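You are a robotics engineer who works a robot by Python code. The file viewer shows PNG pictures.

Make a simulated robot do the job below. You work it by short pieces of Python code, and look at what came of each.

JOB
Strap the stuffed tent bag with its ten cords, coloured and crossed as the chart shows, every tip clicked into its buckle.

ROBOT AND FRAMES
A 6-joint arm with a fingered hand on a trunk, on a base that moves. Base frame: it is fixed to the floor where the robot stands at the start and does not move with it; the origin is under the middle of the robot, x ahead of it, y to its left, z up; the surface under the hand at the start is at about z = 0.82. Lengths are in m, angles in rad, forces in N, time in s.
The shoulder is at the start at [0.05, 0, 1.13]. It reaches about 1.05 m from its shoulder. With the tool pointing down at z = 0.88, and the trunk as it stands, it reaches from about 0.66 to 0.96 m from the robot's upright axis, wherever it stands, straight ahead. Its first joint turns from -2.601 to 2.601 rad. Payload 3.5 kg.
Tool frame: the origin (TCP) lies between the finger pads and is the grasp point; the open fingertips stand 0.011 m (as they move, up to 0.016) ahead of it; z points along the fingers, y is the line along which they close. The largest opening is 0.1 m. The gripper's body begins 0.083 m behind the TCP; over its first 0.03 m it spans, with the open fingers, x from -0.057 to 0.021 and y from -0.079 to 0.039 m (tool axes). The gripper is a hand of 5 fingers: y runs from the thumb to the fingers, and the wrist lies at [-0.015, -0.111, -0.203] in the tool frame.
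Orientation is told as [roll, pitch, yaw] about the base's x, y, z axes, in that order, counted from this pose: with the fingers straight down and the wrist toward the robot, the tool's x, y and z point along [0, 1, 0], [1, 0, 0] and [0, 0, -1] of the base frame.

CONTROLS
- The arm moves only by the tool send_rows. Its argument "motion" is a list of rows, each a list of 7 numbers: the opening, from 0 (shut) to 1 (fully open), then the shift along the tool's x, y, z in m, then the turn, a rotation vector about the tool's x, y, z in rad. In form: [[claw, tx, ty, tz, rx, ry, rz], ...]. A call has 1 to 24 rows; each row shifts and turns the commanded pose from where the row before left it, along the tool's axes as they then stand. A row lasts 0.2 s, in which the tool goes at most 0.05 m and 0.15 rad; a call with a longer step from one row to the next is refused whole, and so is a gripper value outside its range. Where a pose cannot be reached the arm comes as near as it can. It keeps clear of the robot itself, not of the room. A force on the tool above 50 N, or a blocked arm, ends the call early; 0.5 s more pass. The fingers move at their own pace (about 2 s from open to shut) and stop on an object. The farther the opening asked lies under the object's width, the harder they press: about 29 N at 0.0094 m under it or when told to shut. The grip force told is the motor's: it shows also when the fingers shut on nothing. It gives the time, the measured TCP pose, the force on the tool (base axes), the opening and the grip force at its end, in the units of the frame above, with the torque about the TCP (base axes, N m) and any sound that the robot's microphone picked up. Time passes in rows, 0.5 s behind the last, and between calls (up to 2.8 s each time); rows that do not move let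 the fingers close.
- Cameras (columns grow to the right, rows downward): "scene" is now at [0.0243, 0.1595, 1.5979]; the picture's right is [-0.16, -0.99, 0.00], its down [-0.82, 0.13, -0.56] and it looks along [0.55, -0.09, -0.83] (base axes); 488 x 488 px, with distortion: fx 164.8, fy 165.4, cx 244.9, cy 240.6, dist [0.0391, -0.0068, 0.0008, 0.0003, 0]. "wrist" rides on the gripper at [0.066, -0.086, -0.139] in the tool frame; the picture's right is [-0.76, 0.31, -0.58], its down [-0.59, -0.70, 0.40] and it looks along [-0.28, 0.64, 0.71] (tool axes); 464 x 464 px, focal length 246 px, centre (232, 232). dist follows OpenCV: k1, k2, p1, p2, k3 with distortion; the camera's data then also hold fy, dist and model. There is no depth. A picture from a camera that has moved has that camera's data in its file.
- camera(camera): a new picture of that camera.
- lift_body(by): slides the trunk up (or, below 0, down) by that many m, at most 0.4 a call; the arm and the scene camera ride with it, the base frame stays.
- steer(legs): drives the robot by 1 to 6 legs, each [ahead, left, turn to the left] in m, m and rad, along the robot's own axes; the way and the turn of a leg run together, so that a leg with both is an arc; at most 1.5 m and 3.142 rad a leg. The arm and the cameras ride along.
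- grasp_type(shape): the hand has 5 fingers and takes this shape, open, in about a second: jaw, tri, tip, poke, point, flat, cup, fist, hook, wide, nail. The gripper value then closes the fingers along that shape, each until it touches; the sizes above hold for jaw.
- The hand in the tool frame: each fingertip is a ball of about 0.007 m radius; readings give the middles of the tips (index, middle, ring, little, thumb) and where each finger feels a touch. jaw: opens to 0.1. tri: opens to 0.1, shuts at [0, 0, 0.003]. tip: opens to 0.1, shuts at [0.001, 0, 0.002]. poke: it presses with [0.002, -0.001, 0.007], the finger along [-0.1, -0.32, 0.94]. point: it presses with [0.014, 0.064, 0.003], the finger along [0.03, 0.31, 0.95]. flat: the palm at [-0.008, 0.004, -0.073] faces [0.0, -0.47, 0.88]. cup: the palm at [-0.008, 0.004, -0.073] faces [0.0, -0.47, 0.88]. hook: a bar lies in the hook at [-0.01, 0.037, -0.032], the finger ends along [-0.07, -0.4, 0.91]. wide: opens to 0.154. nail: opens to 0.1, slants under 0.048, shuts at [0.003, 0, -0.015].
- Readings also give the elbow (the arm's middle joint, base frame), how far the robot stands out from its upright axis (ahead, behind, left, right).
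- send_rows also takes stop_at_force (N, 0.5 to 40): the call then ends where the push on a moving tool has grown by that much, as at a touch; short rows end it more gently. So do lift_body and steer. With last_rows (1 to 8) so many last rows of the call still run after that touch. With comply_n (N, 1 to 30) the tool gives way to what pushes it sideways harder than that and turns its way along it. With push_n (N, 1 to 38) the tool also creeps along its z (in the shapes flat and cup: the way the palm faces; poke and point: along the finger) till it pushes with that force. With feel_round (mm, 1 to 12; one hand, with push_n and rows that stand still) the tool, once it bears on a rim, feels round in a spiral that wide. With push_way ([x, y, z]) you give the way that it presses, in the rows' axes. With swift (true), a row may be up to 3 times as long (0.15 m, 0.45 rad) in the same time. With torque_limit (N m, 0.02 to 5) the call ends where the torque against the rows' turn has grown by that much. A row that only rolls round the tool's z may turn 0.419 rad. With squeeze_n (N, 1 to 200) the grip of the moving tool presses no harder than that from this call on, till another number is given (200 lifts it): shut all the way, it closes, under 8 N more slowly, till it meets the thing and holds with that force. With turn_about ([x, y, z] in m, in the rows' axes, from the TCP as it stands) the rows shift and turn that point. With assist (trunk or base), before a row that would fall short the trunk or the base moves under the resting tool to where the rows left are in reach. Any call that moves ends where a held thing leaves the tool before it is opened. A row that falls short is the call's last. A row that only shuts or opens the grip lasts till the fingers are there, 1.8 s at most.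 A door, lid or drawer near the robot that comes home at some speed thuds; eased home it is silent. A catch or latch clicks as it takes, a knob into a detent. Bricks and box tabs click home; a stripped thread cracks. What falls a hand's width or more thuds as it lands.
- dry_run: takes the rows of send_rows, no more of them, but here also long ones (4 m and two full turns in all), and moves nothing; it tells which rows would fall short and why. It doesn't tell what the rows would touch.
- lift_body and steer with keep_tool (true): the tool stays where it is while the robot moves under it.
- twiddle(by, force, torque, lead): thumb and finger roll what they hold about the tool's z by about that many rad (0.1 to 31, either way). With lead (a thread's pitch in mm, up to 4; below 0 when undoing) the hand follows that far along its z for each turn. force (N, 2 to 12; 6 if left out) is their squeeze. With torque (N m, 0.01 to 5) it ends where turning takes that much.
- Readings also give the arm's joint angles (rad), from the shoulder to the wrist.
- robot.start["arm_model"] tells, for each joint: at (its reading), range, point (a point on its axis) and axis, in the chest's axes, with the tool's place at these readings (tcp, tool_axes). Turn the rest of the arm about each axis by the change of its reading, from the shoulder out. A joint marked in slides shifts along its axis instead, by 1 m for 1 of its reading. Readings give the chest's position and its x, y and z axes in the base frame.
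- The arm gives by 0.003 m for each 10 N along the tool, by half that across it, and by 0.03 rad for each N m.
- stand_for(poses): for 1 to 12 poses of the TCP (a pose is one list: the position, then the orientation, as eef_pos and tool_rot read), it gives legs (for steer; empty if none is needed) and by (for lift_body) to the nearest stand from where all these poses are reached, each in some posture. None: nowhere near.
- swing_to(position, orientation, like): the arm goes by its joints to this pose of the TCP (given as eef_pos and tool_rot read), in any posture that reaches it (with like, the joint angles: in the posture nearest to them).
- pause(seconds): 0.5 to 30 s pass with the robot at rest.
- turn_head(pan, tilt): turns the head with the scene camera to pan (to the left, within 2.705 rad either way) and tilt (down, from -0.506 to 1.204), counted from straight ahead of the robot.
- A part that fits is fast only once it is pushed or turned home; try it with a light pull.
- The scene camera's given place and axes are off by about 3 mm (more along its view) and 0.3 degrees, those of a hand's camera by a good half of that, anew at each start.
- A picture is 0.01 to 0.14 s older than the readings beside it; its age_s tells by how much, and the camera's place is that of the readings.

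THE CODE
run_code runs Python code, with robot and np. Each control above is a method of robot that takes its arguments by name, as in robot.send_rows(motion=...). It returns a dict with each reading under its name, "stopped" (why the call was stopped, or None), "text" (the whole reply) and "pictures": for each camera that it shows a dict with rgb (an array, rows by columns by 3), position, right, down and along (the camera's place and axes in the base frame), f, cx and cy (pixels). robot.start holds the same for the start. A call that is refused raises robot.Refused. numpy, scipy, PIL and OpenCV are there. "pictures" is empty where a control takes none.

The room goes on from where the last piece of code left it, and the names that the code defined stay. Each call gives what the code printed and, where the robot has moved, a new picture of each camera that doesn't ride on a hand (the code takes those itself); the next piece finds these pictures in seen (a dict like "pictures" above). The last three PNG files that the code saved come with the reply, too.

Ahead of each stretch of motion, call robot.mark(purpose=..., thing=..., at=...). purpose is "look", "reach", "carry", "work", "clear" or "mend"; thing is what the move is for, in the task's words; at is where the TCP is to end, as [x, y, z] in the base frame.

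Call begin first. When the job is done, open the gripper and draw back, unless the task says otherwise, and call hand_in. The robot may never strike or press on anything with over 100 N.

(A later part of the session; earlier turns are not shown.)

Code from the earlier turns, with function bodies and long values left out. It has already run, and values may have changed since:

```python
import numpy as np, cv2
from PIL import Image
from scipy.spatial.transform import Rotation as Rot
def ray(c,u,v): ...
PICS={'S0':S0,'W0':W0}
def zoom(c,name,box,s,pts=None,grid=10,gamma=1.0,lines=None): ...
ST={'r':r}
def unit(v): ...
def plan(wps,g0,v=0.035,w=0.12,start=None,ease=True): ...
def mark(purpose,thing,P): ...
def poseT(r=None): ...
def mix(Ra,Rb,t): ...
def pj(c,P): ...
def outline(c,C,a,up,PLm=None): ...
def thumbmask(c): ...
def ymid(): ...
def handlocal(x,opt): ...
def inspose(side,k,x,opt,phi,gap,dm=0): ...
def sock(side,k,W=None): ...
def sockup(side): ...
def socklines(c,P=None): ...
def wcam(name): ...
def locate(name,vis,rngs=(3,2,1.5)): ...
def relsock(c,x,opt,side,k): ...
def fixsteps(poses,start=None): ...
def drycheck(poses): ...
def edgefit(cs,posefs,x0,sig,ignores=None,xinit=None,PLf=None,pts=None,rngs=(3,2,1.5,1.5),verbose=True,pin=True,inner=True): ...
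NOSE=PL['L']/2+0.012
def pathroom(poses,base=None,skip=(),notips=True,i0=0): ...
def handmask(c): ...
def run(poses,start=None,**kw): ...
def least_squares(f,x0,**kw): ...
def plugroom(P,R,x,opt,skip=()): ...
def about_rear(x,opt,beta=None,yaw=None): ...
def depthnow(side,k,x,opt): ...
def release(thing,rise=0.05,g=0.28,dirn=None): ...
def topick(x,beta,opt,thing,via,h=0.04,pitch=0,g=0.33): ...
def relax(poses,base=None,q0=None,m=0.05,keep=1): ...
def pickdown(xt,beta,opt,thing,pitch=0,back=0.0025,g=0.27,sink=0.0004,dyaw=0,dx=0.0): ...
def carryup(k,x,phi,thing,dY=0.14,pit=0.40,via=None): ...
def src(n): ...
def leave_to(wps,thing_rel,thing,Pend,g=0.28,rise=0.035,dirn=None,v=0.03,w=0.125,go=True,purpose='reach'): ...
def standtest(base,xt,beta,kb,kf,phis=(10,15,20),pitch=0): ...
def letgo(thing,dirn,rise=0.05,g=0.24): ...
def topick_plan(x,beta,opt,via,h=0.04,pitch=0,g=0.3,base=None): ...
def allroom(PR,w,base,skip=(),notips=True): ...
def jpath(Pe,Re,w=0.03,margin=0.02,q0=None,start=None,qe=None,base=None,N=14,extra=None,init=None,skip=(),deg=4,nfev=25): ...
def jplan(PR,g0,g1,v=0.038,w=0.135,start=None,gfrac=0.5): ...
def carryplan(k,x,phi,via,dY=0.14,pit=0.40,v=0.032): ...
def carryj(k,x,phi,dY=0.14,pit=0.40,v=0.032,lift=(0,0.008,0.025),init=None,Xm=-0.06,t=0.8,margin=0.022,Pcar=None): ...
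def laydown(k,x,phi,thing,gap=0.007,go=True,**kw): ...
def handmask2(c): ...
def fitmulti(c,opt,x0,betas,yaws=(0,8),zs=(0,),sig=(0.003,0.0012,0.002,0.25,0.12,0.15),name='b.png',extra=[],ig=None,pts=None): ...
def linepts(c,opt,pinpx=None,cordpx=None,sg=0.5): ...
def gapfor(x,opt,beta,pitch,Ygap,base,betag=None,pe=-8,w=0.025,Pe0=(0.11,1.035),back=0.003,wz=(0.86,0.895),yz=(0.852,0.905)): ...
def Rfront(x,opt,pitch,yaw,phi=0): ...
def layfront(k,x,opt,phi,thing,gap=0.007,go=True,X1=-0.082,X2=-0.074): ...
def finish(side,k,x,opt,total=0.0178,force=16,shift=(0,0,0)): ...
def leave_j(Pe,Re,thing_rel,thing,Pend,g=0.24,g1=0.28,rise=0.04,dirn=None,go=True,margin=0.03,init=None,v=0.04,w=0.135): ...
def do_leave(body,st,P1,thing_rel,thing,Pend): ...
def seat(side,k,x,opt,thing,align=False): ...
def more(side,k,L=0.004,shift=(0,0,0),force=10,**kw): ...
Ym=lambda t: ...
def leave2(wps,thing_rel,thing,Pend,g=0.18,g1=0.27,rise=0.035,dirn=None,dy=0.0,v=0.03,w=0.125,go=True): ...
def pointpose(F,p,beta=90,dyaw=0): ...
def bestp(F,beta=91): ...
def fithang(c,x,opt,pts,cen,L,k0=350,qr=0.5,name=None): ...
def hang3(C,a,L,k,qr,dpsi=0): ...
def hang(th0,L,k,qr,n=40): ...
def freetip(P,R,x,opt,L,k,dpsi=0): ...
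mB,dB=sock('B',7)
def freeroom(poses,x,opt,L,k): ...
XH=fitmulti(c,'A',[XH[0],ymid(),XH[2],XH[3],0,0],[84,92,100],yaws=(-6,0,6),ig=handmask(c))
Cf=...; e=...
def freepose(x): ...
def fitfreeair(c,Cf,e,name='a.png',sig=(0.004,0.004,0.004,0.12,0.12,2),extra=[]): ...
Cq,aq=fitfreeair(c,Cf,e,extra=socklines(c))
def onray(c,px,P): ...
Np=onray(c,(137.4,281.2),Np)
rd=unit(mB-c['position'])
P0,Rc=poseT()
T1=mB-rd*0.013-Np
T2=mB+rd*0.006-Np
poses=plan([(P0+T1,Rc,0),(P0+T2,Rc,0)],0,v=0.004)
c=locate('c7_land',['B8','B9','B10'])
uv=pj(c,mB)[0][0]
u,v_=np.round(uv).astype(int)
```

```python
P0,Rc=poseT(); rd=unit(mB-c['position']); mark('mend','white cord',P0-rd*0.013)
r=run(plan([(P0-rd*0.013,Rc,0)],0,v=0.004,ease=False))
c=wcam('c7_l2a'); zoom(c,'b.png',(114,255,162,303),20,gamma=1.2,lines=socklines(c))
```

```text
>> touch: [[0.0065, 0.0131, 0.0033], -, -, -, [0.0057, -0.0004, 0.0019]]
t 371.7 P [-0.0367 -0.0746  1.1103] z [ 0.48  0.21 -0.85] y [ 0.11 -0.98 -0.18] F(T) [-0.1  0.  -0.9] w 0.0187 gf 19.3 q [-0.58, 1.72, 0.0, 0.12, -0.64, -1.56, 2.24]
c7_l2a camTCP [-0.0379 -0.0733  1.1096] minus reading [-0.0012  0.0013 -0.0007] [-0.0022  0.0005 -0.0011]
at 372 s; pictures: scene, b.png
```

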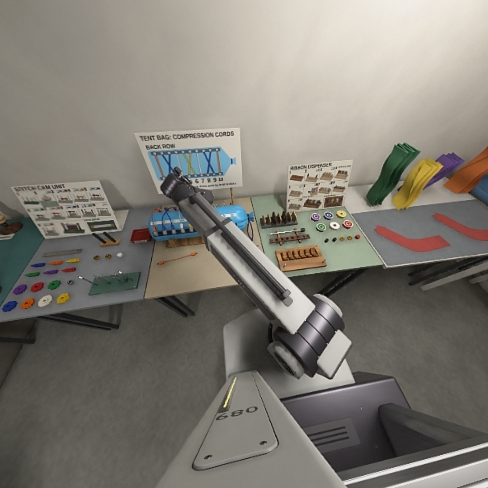

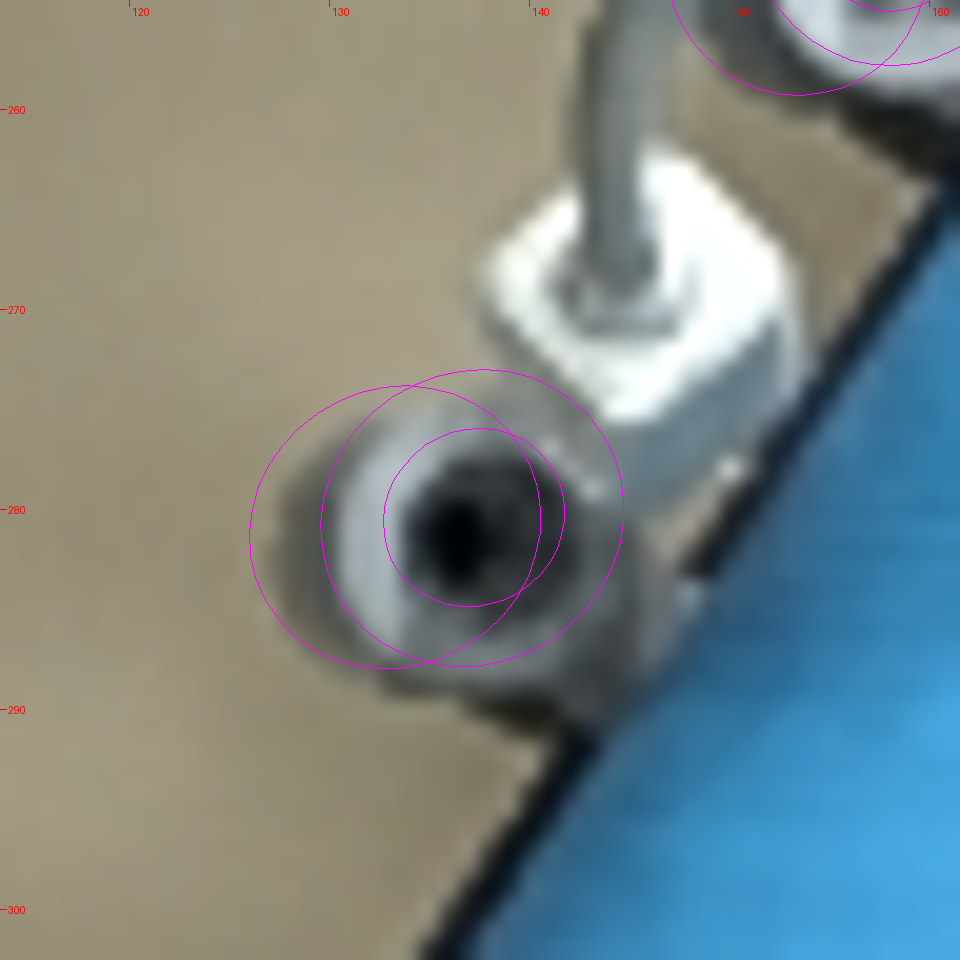

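```python
c=wcam('c7_l2'); c=locate('c7_l2',['B8','B9','B10']); zoom(c,'a.png',(114,255,162,303),20,gamma=1.2,lines=socklines(c))
```

```text
c7_l2 camTCP [-0.0379 -0.0733  1.1096] minus reading [-0.0012  0.0013 -0.0007] [-0.0022  0.0005 -0.0011]
locate [ 0.0006  0.      0.0004 -0.0002 -0.001   0.0005] n 134 med 0.45
at 372 s; pictures: a.png
```

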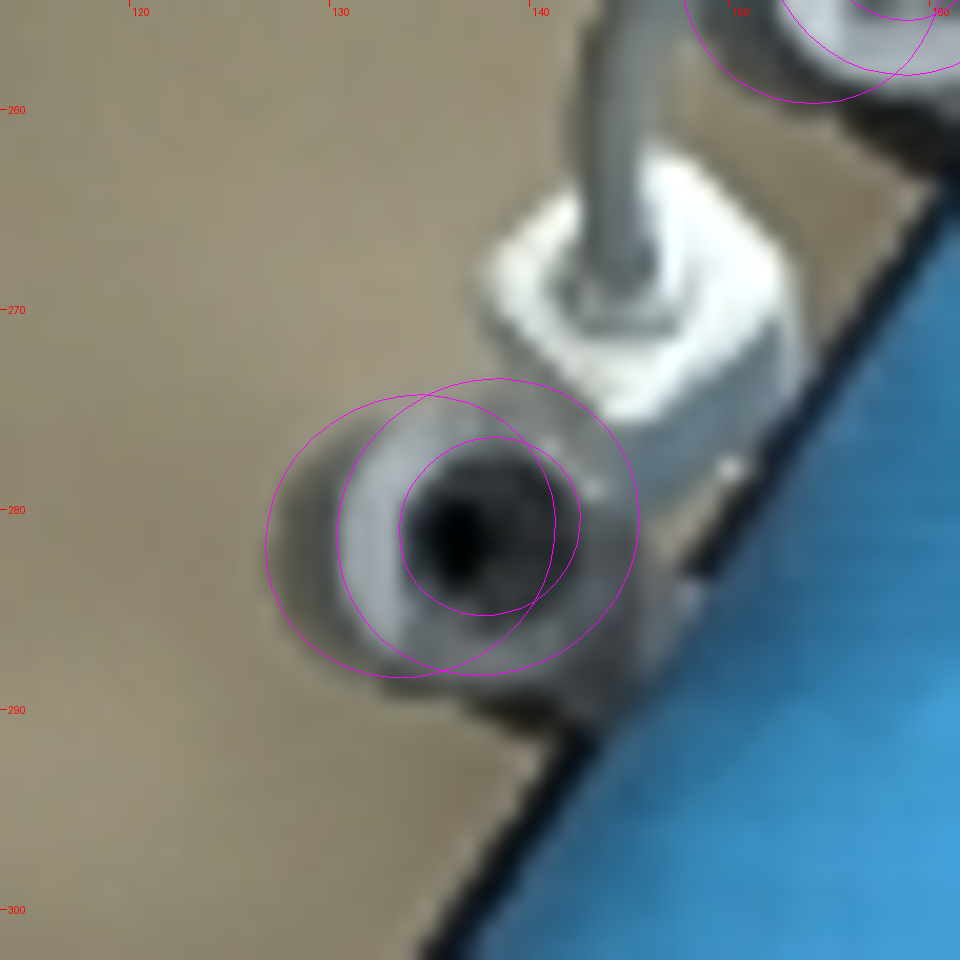

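```python
ims=[np.array(zoom(PICS[n],None,(120,225,250,295),7.4,gamma=1.0)) for n in ('c7_hov','c7_land','c7_l2')]
Image.fromarray(np.concatenate(ims[:2],0)).save('a.png'); Image.fromarray(ims[2]).save('b.png')
x2=fitmulti(c,'A',[XH[0],ymid(),XH[2],XH[3],0,0],[84,92],yaws=(-6,0,6),ig=handmask(c),name=None)
```

```text
-8.7 [0.0023 0.0066 0.0049] [90.  -2.6 -1.3] nose [-0.0211  0.0055  0.0049]
   -8.7 [0.0023 0.0066 0.005 ] [87.4 -0.7 -4.2] nose [-0.0211  0.0064  0.0061]
   -8.7 [0.0023 0.0066 0.005 ] [87.5 -0.8 -4.7] nose [-0.0212  0.0063  0.006 ]
   -8.4 [0.0025 0.0066 0.0049] [88.5 -1.5 -1. ] nose [-0.021   0.006   0.0055]
efit [ 0.0025  0.0066  0.0049  1.5376 -0.0241 -0.0152] +- [0.0006 0.0009 0.0013 0.1039 0.0765 0.1391] cost 3.3 n 29
at 372 s; pictures: a.png, b.png
```

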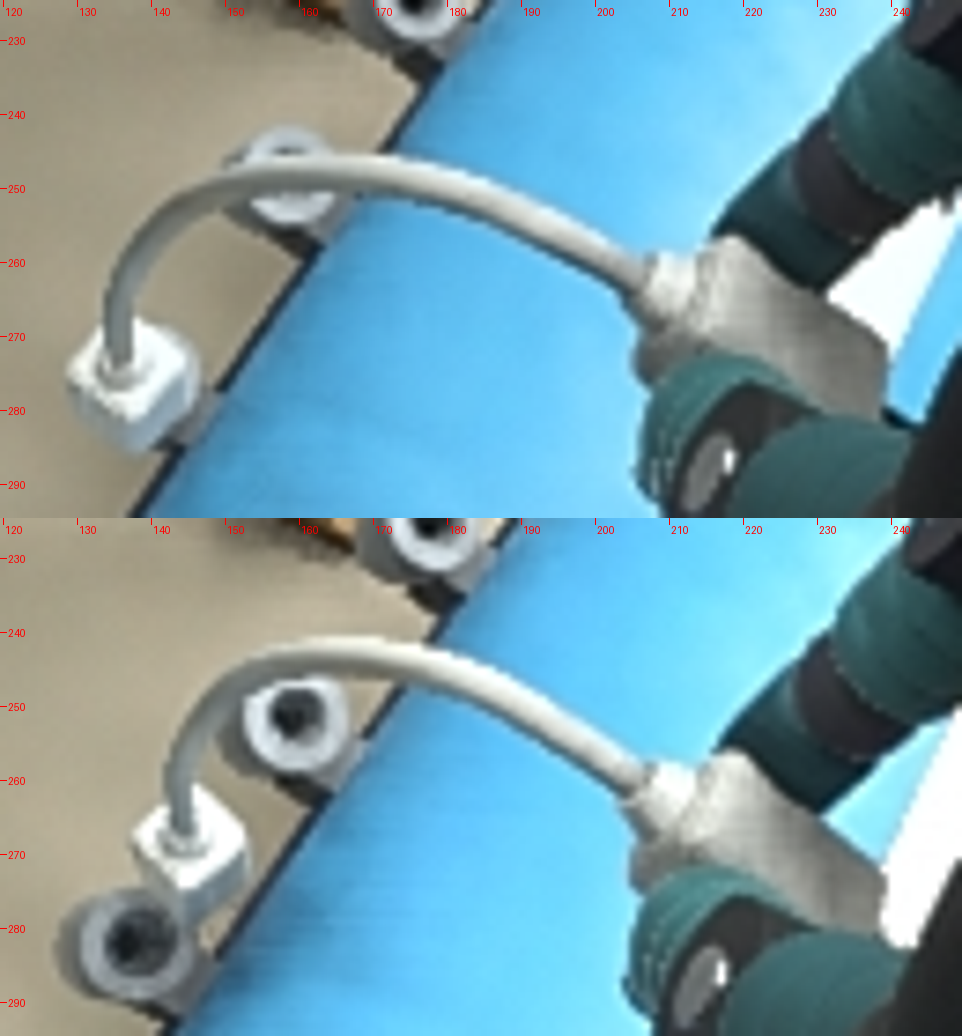

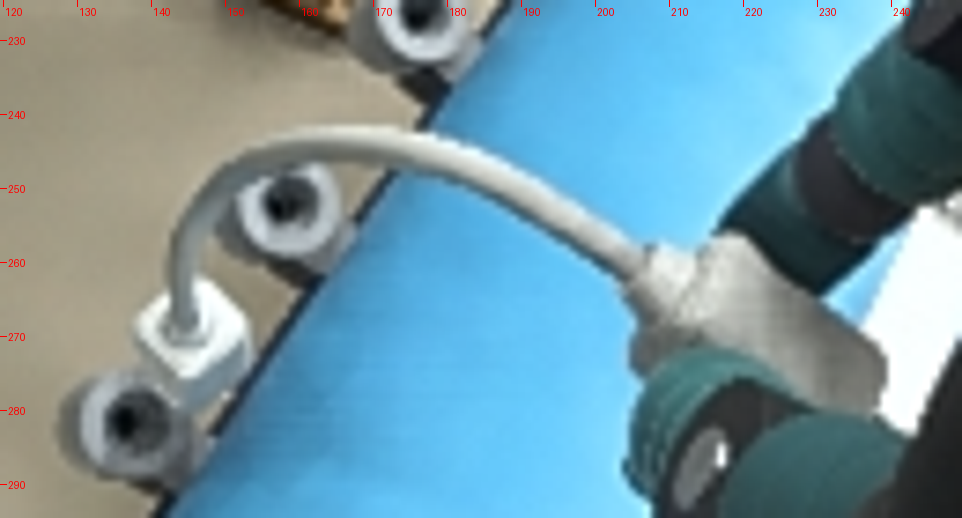

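```python
XH=x2.copy(); XH[5]=0
v,Cf,e=fithang(c,XH,'A',[(144.3,262),(145.5,254),(151,247.5),(160,244),(170,243.8),(182,247.5),(195,254.5)],np.array([145.4,271.2]),0.148)
Np=onray(c,(145.8,276.9),Cf+e*NOSE); rd=unit(mB-c['position']); print(Np,(Np-mB)@rd)
P0,Rc=poseT(); T1=mB-rd*0.009-Np; print(T1)
mark('carry','white cord',P0+T1+rd*0.015); r=run(plan([(P0+T1,Rc,0)],0,v=0.003))
c=wcam('c7_l3'); c=locate('c7_l3',['B8','B9','B10']); zoom(c,'a.png',(120,250,168,298),20,gamma=1.2,lines=socklines(c)); print(pj(c,mB)[0])
```

```text
k 359.59561665917465 dpsi 2.192240724318208 res [0.4 1.3 2.  0.8 0.  0.1 0.3 0.8 0.8] free C [ 0.0634 -0.0782  0.998 ] rel [ 0.0953  0.0005 -0.108 ] dir [ 0.1705  0.0017 -0.9853]
[ 0.0696 -0.0775  0.9756] -0.005447181093401089
[0.0037 0.0092 0.004 ]
  >> touch: [[0.0055, 0.0135, 0.0029], -, -, -, [0.0053, 0.0001, 0.0019]]
t 373.0 P [-0.0326 -0.064   1.1135] z [ 0.48  0.21 -0.85] y [ 0.11 -0.98 -0.18] F(T) [-0.3 -0.  -0.3] w 0.0187 gf 19.9 q [-0.59, 1.72, 0.0, 0.13, -0.64, -1.56, 2.24]
c7_l3 camTCP [-0.0335 -0.065   1.1127] minus reading [-0.0009 -0.0009 -0.0008] [ 0.0007  0.     -0.0016]
locate [ 0.0002 -0.0001  0.0004 -0.0005 -0.0006  0.0002] n 127 med 0.47
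[[145.2289 277.2744]]
at 373 s; pictures: scene, a.png
```

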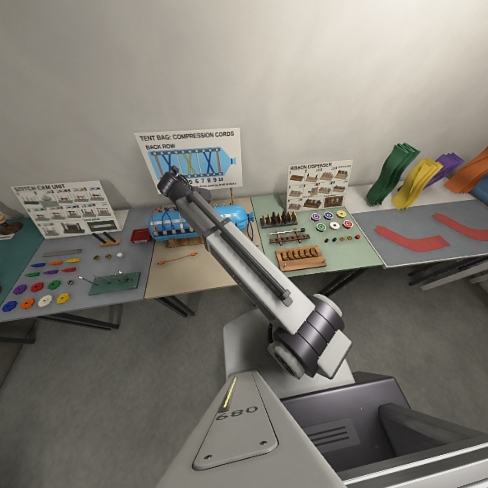

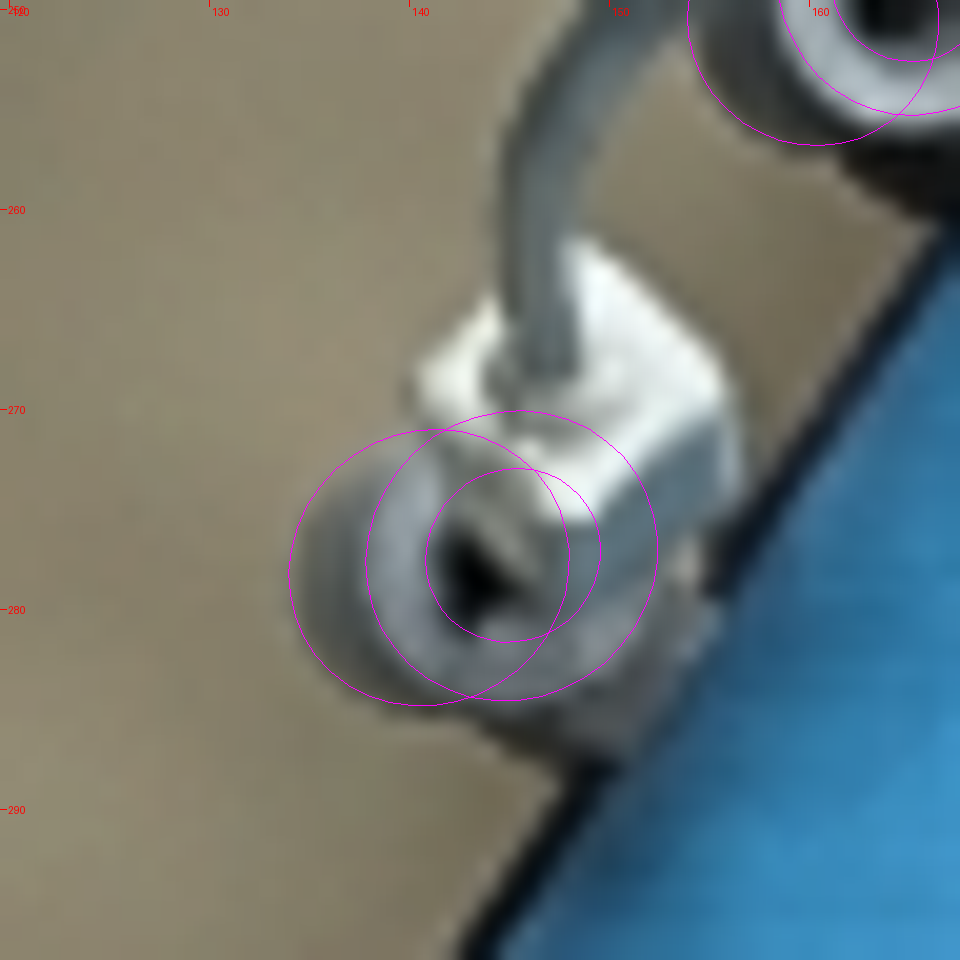

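```python
c=wcam('c7_l3'); c=locate('c7_l3',['B8','B9','B10']); zoom(c,'a.png',(120,250,168,298),20,gamma=1.2,lines=socklines(c)); print(pj(c,mB)[0])
```

```text
c7_l3 camTCP [-0.0336 -0.065   1.1125] minus reading [-0.001 -0.001 -0.001] [ 0.0009 -0.0001 -0.0015]
locate [ 0.0002 -0.      0.0004 -0.0004 -0.0004  0.0002] n 126 med 0.47
[[145.0955 277.1095]]
at 374 s; pictures: a.png
```

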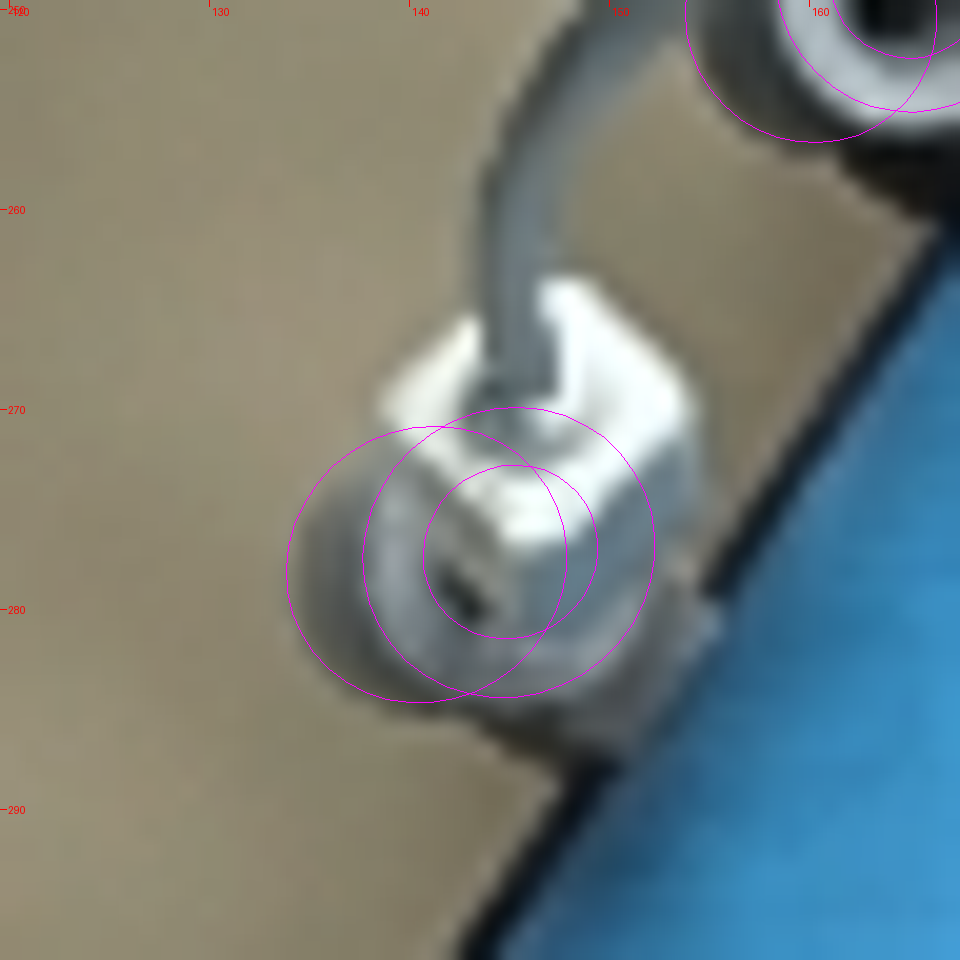

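```python
rd=unit(mB-c['position']); Np=onray(c,(147.0,278.2),mB-rd*0.008); P0,Rc=poseT(); T1=mB-rd*0.005-Np; T2=mB+rd*0.009-Np
r=run(plan([(P0+T1,Rc,0),(P0+T2,Rc,0)],0,v=0.003))
c=wcam('c7_l4'); c=locate('c7_l4',['B8','B9','B10']); zoom(c,'a.png',(120,250,168,298),20,gamma=1.2,lines=socklines(c)); print(pj(c,mB)[0]); zoom(c,'b.png',(120,225,250,295),7.4)
```

```text
>> touch: [[0.0065, 0.0136, 0.0029], -, -, -, [0.0054, -0.0002, 0.0023]]
t 375.5 P [-0.0252 -0.0677  1.0986] z [ 0.48  0.21 -0.85] y [ 0.11 -0.98 -0.18] F(T) [-0.  -0.1 -0.3] w 0.0189 gf 19.7 q [-0.58, 1.7, 0.0, 0.14, -0.64, -1.54, 2.25]
c7_l4 camTCP [-0.0248 -0.0678  1.0986] minus reading [ 0.0004 -0.0001 -0.    ] [-0.0014 -0.0006 -0.0001]
locate [ 0.0004  0.0004  0.0004  0.0001 -0.0007  0.0004] n 162 med 0.31
[[147.6692 278.0796]]
at 376 s; pictures: scene, a.png, b.png
```

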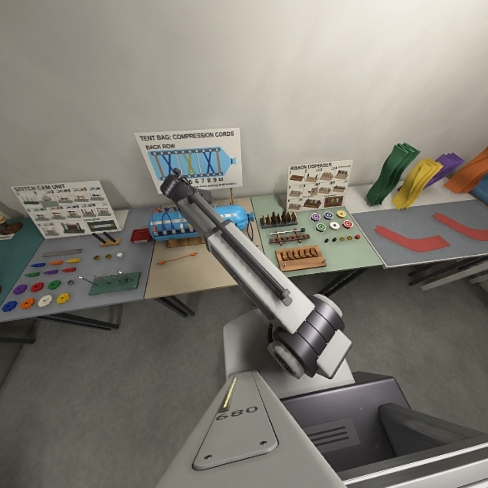

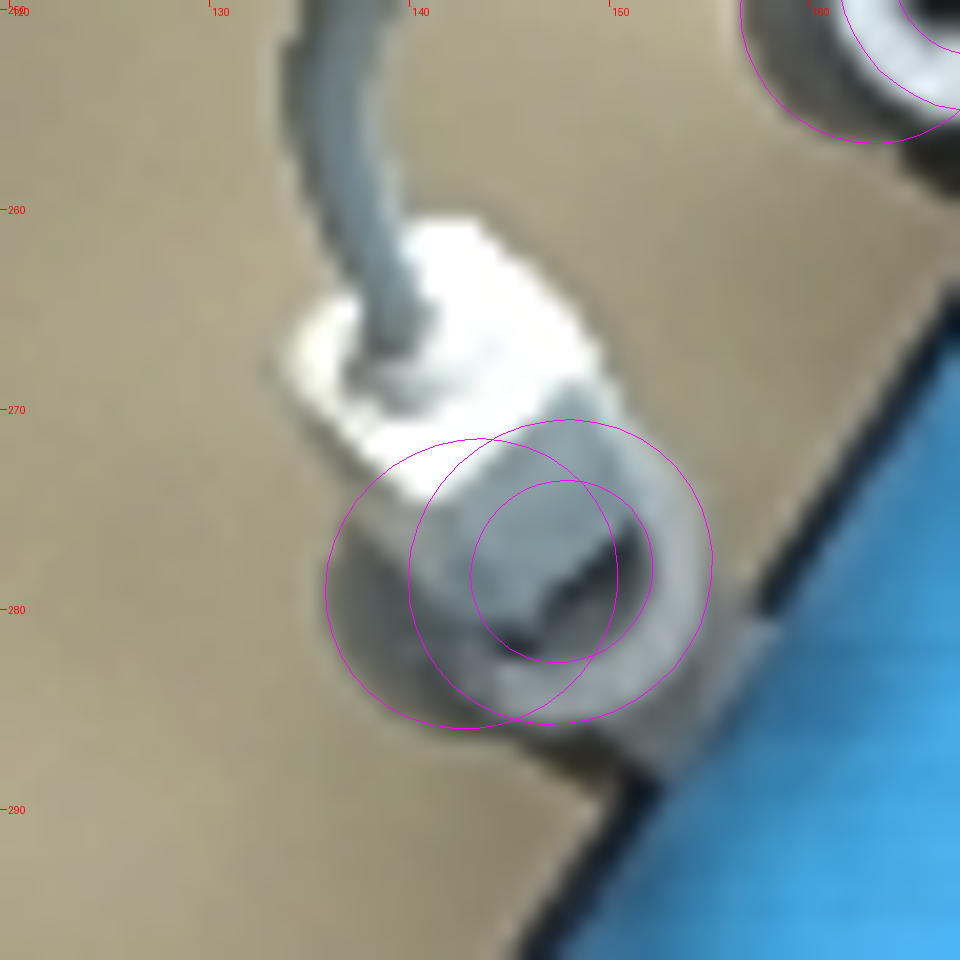

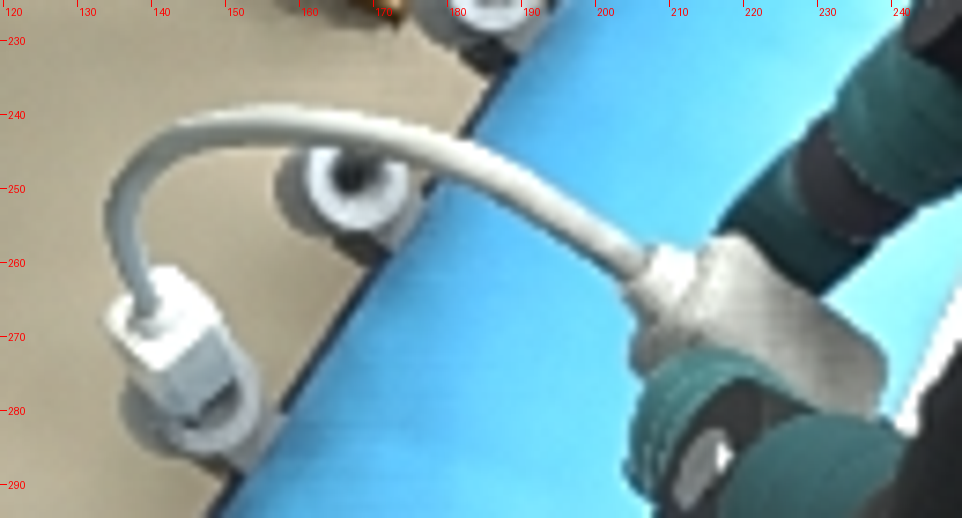

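```python
def arch(root,th0,pin,L,k,qr=0.5,x0=(-1.3,-0.2,0.8),n=30):
    """2D (h,z), h from the hand toward the free end; root: neck point, th0: its direction; pin: pin end. unknown: end angle, reaction on the pin (H,V in W)"""
    ds=L/n
    def shoot(v):
        te,H,V=v; e=np.array([np.cos(te),np.sin(te)]); p=pin-e*0.039; Ps=[p.copy()]; th=te
        M=k*(0.0155*e[0]-0.039*(e[0]*V-e[1]*H))
        for i in range(n):
            Fz=V-1-qr*(i+.5)/n; thm=th+M*ds/2; t=np.array([np.cos(thm),np.sin(thm)]); p=p-ds*t; Mn=M-k*(t[0]*Fz-t[1]*H)*ds; th+=(M+Mn)/2*ds; M=Mn; Ps.append(p.copy())
        return np.r_[(p-root)*20,th-th0],np.array(Ps)
    s_=least_squares(lambda v:shoot(v)[0],x0); return s_.x,shoot(s_.x)[1],s_.cost
def archpath(poses,x,opt,side,k_,L,k):
    m,d=sock(side,k_); sg=np.sign(d[0]); pin=m+d*0.004; v=(-1.4,-0.1,0.5); out=[]
    for P,R,g in poses:
        C,a,_=handlocal(x,opt); a=R@a; N=P+R@C-a*0.0155; hv=unit([pin[0]-N[0],pin[1]-N[1],0])
        v,Ps,cost=arch(np.array([N@hv,N[2]]),np.arcsin(-a[2]),np.array([pin@hv,pin[2]]),L,k,x0=v)
        out.append((P.round(3),'plug %.0f force %.2f at %.0f top %.3f'%(-np.degrees(v[0]),np.hypot(*v[1:]),np.degrees(np.arctan2(v[2],-v[1])),Ps[:,1].max()),round(cost,5)))
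    for o in out: print(*o)
Pi,Ri=inspose('F',7,XH,'A',-12,0.007); P0,Rc=poseT(); mF,dF=sock('F',7)
wps=[([-0.05,P0[1]+0.002,1.075],mix(Rc,Ri,0.3),0),(Pi-dF*0.022+[-0.012,0,0.004],mix(Rc,Ri,0.85),0),(Pi,Ri,0)]
poses=fixsteps(relax(plan(wps,0,v=0.011,w=0.06))); pathroom(poses,notips=False); print([plugroom(P,R,XH,'A') for P,R,g in poses[-6:]]); ok=drycheck(poses)
archpath([(P0,Rc,0)]+poses+[(inspose('F',7,XH,'A',-12,-0.012)[0],Ri,0)],XH,'A','B',7,0.148,320)
```

```text
room [((0.009, 'thumb', 'plugF6'), 11), ((0.01, 'thumb', 'plugF6'), 10), ((0.015, 'thumb', 'plugF6'), 9)]
[(0.0456, 'bag'), (0.0374, 'bag'), (0.0271, 'F7'), (0.0179, 'F7'), (0.0109, 'F7'), (0.007, 'F7')]
rows 12 bad [] slide 0.051 0.124 J6 -1.52 -1.21 J5 -1.04 -0.66 J7 2.27 2.8
every row is in reach
[-0.024 -0.067  1.099] plug 84 force 0.40 at 64 top 1.107 0.0
[-0.029 -0.067  1.096] plug 82 force 0.44 at 67 top 1.105 0.0
[-0.038 -0.066  1.089] plug 78 force 0.52 at 70 top 1.100 0.0
[-0.046 -0.066  1.081] plug 75 force 0.64 at 71 top 1.094 0.0
[-0.051 -0.065  1.073] plug 73 force 0.83 at 69 top 1.088 0.0
[-0.056 -0.065  1.064] plug 72 force 1.02 at 67 top 1.082 0.0
[-0.06  -0.065  1.054] plug 71 force 1.19 at 64 top 1.076 0.0
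[-0.063 -0.065  1.043] plug 70 force 1.34 at 62 top 1.069 0.0
[-0.065 -0.065  1.032] plug 69 force 1.47 at 59 top 1.063 0.0
[-0.067 -0.065  1.022] plug 68 force 1.57 at 57 top 1.058 0.0
[-0.067 -0.065  1.011] plug 67 force 1.68 at 54 top 1.053 0.0
[-0.067 -0.065  1.003] plug 67 force 1.74 at 52 top 1.049 0.0
[-0.067 -0.065  0.998] plug 66 force 1.77 at 51 top 1.047 0.0
[-0.078 -0.065  0.982] plug 55 force 1.77 at 46 top 1.035 0.0
at 376 s; pictures: scene
```

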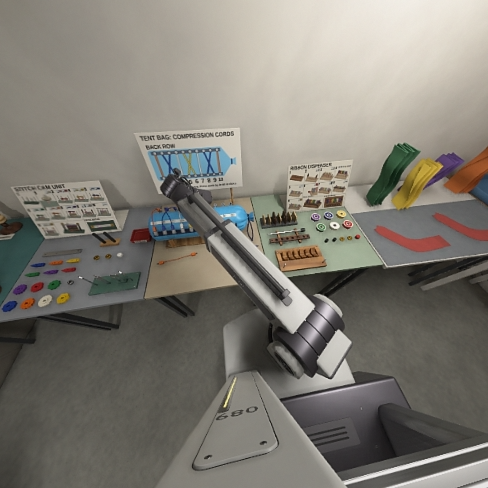

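```python
mark('carry','white cord',Pi); r=run(poses)
c=wcam('c7_F'); c=locate('c7_F',['B8','B9','B10','F8','F9']); zoom(c,'a.png',(0,0,464,464),2,lines=socklines(c))
x2=fitmulti(c,'A',[XH[0],ymid(),XH[2],XH[3],0,0],[82,90,96],yaws=(-8,0,8),ig=handmask(c),extra=socklines(c)); relsock(c,x2,'A','F',7)
```

```text
>> touch: [[0.0053, 0.0138, 0.0036], -, -, -, [0.0047, 0.0003, 0.0025]]
t 378.4 P [-0.0666 -0.0642  0.9978] z [ 0.79  0.2  -0.58] y [ 0.18 -0.98 -0.1 ] F(T) [-0.9 -0.3 -0.5] w 0.0189 gf 20.6 q [-0.7, 1.4, 0.0, 0.06, -1.04, -1.2, 2.8]
c7_F camTCP [-0.0675 -0.0649  0.9974] minus reading [-0.0009 -0.0007 -0.0004] [-0.0005  0.0003 -0.0018]
locate [ 0.0003  0.0004  0.0005 -0.0001 -0.0007  0.0007] n 176 med 0.31
   -9.9 [0.0021 0.0068 0.0054] [83.9  1.1 -7.5] nose [-0.0212  0.0073  0.008 ]
   -9.9 [0.0021 0.0068 0.0054] [84.   1.1 -7.4] nose [-0.0213  0.0073  0.0079]
   -9.9 [0.0022 0.0068 0.0054] [83.5  1.4 -7.5] nose [-0.0212  0.0074  0.0081]
   -9.8 [0.0022 0.0068 0.0054] [83.5  1.4 -7.6] nose [-0.0212  0.0074  0.0081]
efit [ 0.0021  0.0068  0.0054  1.4724  0.0143 -0.0873] +- [0.0005 0.0009 0.0012 0.05   0.038  0.0484] cost 3.5 n 33
nose: depth -0.0071 radial -0.0023 lateral(Y) -0.0006; axis err radial -4.3 lateral -1.2 deg
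at 378 s; pictures: scene, a.png, b.png
```

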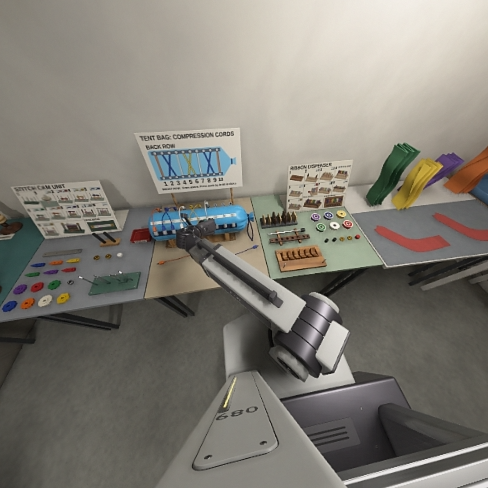

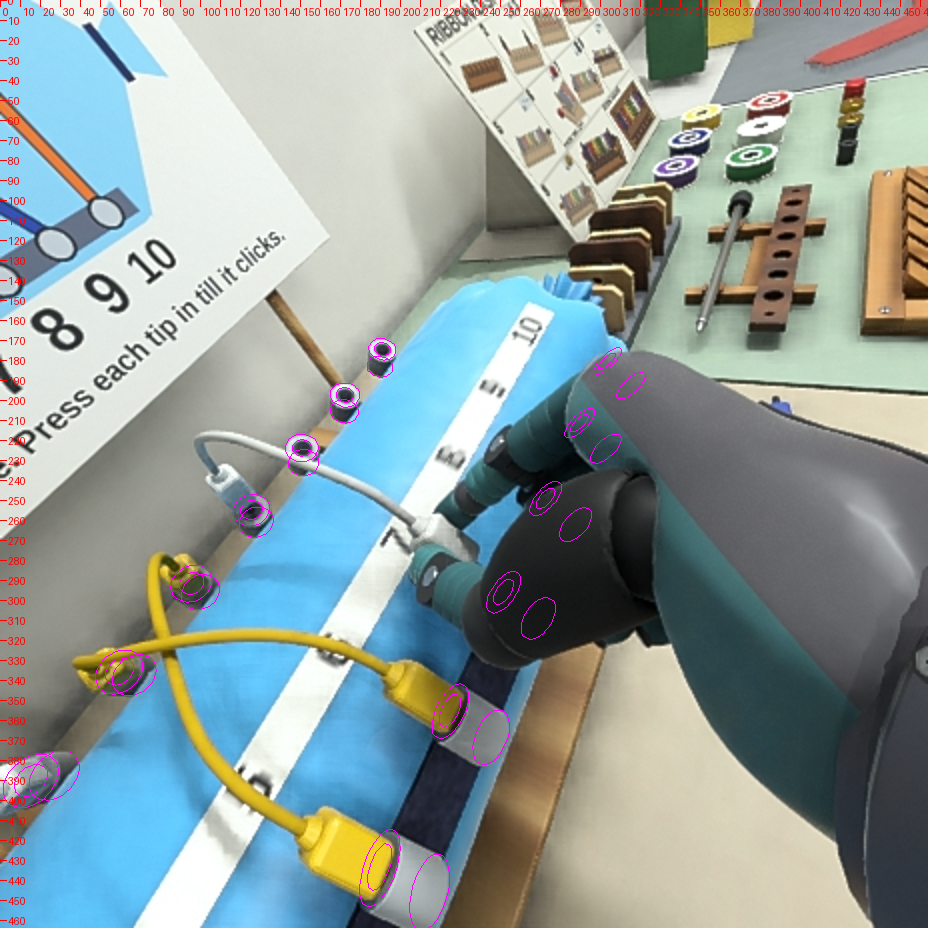

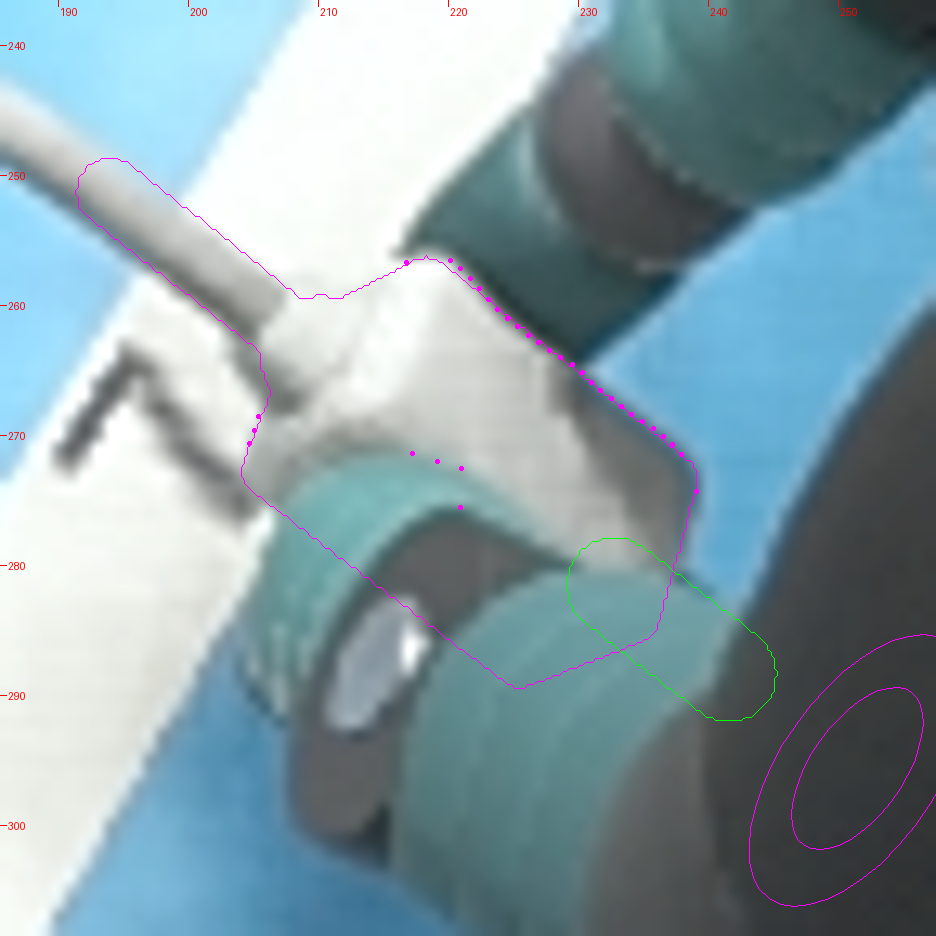

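```python
XH=x2.copy(); XH[3]=np.radians(85); XH[4]=np.radians(0.5); XH[5]=0
r=seat('F',7,XH,'A','white cord')
c=wcam('c7_Fin'); zoom(c,'a.png',(60,190,300,400),4)
```

```text
rows 5 bad [] slide 0.048 0.052 J6 -1.22 -1.21 J5 -1.05 -1.05 J7 2.81 2.83
  >> touch: [[0.0063, 0.0143, 0.0033], -, -, -, [0.0063, 0.0005, 0.0021]]
t 379.9 P [-0.0762 -0.0637  0.9895] z [ 0.79  0.2  -0.58] y [ 0.18 -0.98 -0.1 ] F(T) [ 1.9 -1.   3. ] w 0.0187 gf 20.2 q [-0.72, 1.38, 0.0, 0.05, -1.05, -1.2, 2.82]
depth 0.0052
  >> touch: [[0.004, 0.0149, 0.0035], -, -, -, [0.0071, 0.0015, 0.0006]]
  >> heard: snap
t 381.9 P [-0.0803 -0.0656  0.9838] z [ 0.79  0.2  -0.58] y [ 0.18 -0.98 -0.09] F(T) [ 8.4 -4.3 10. ] w 0.0184 gf 19.6 q [-0.72, 1.36, 0.0, 0.05, -1.06, -1.2, 2.84]
depth 0.0121
c7_Fin camTCP [-0.0791 -0.0659  0.9826] minus reading [ 0.0012 -0.0004 -0.0012] [-0.0001 -0.0008 -0.0018]
at 382 s; pictures: scene, a.png
```

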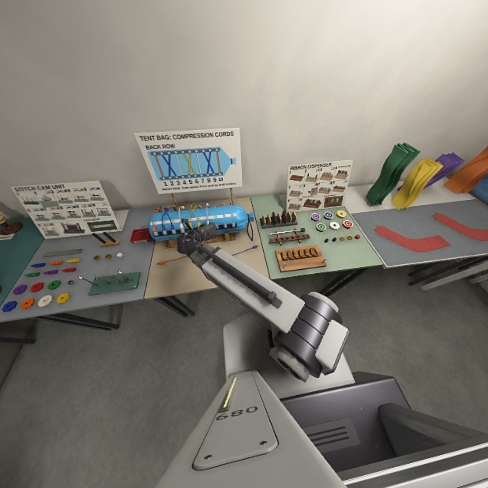

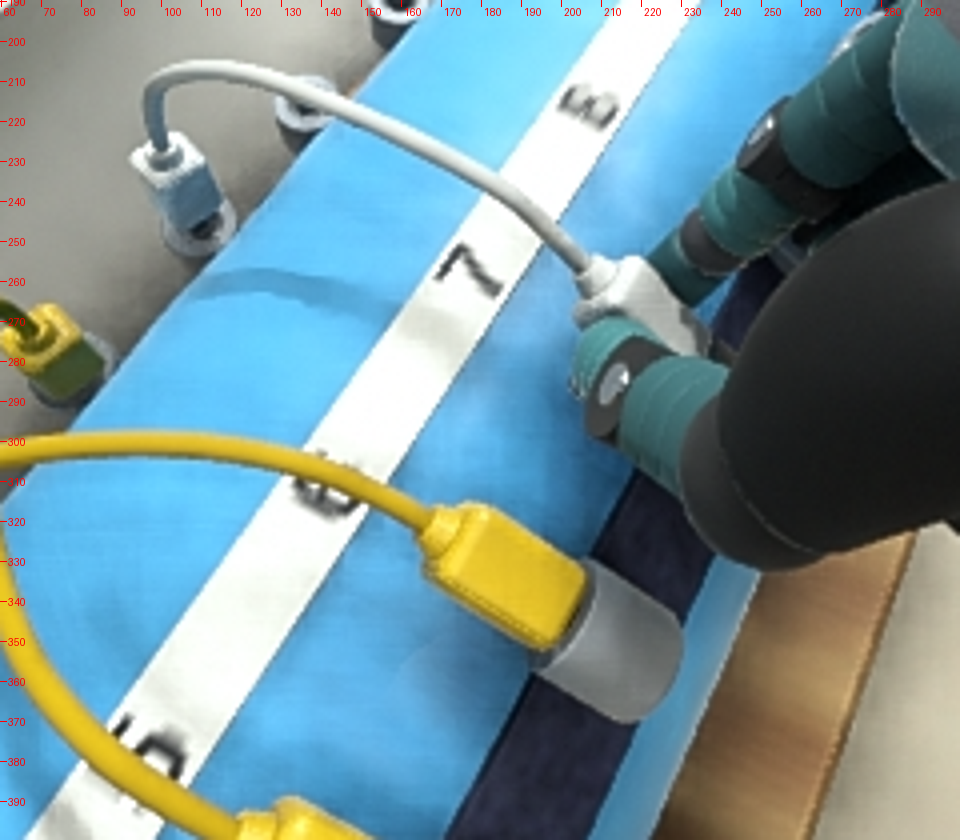

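```python
c=locate('c7_Fin',['B8','B9','B10'])
def standpose(side,k):
    m,d=sock(side,k); n=sockup(side); l=np.cross(n,d)
    def f(x):
        a=unit(d+n*x[3]+np.array([0,1,0])*x[4]); N=m+d*x[0]+n*x[1]+np.array([0,1,0])*x[2]; up=unit(n-a*(a@n))
        return N-a*NOSE,a,Rot.from_rotvec(a*x[5]).apply(up)
    return f
def fitstand(cs,side,k,x0=(0.004,0,0,0,0,0),name='b.png',tilts=(-0.15,0.15),sig=(0.001,0.0008,0.0008,0.25,0.25,2),igs=None,pts=None):
    cs=cs if isinstance(cs,list) else [cs]; f=standpose(side,k); best=[]; igs=igs or [thumbmask(c) for c in cs]
    for ro in (-0.6,-0.2,0.2,0.6):
      for t1 in tilts:
        for t2 in tilts:
          xi=np.array(x0,float); xi[5]=ro; xi[3]+=t1; xi[4]+=t2
          x=edgefit(cs,[f]*len(cs),x0,sig,igs,xinit=xi,verbose=False,pts=pts); best.append((ST['cost']-0.4*sum(len(e) for e in ST['E']),x))
    best.sort(key=lambda t:t[0])
    for sc,x in best[:3]: print('  ',round(sc,1),x[:3],np.degrees(np.arctan(x[3:5])).round(1),np.degrees(x[5]).round(1))
    x=edgefit(cs,[f]*len(cs),x0,sig,igs,xinit=best[0][1],rngs=(1.5,),pts=pts); C,a,up=f(x); print('C',C,'a',a)
    c=cs[-1]; uv,_=pj(c,C);u,v=np.round(uv[0]).astype(int)
    if name: zoom(c,name,(u-30,v-30,u+30,v+30),16,pts=ST['E'][-1],lines=outline(c,C,a,up)+socklines(c),gamma=0.9)
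    return x
fS=standpose('B',7)
xs=fitstand(c,'B',7,pts=lambda x:(pj(c,fS(x)[0]-fS(x)[1]*0.0115)[0][0]-[100.5,229.5])/1.0)
```

```text
locate [-0.0003  0.0001  0.0001 -0.0001  0.0001 -0.0002] n 140 med 0.3
   -10.8 [ 0.0039 -0.0001  0.0003] [-7.9  5.7] 15.6
   -10.8 [ 0.0039 -0.0001  0.0004] [-7.9  5.9] 15.9
   -10.6 [ 0.0039 -0.0001  0.0002] [-7.7  5.5] 16.9
efit [ 0.0039 -0.0001  0.0003 -0.1362  0.0971  0.2899] +- [0.0009 0.0006 0.0003 0.0287 0.0158 0.0252] cost 7.5 n 44
C [ 0.0684 -0.0717  0.9891] a [ 0.4495  0.0962 -0.8881]
at 382 s; pictures: b.png
```

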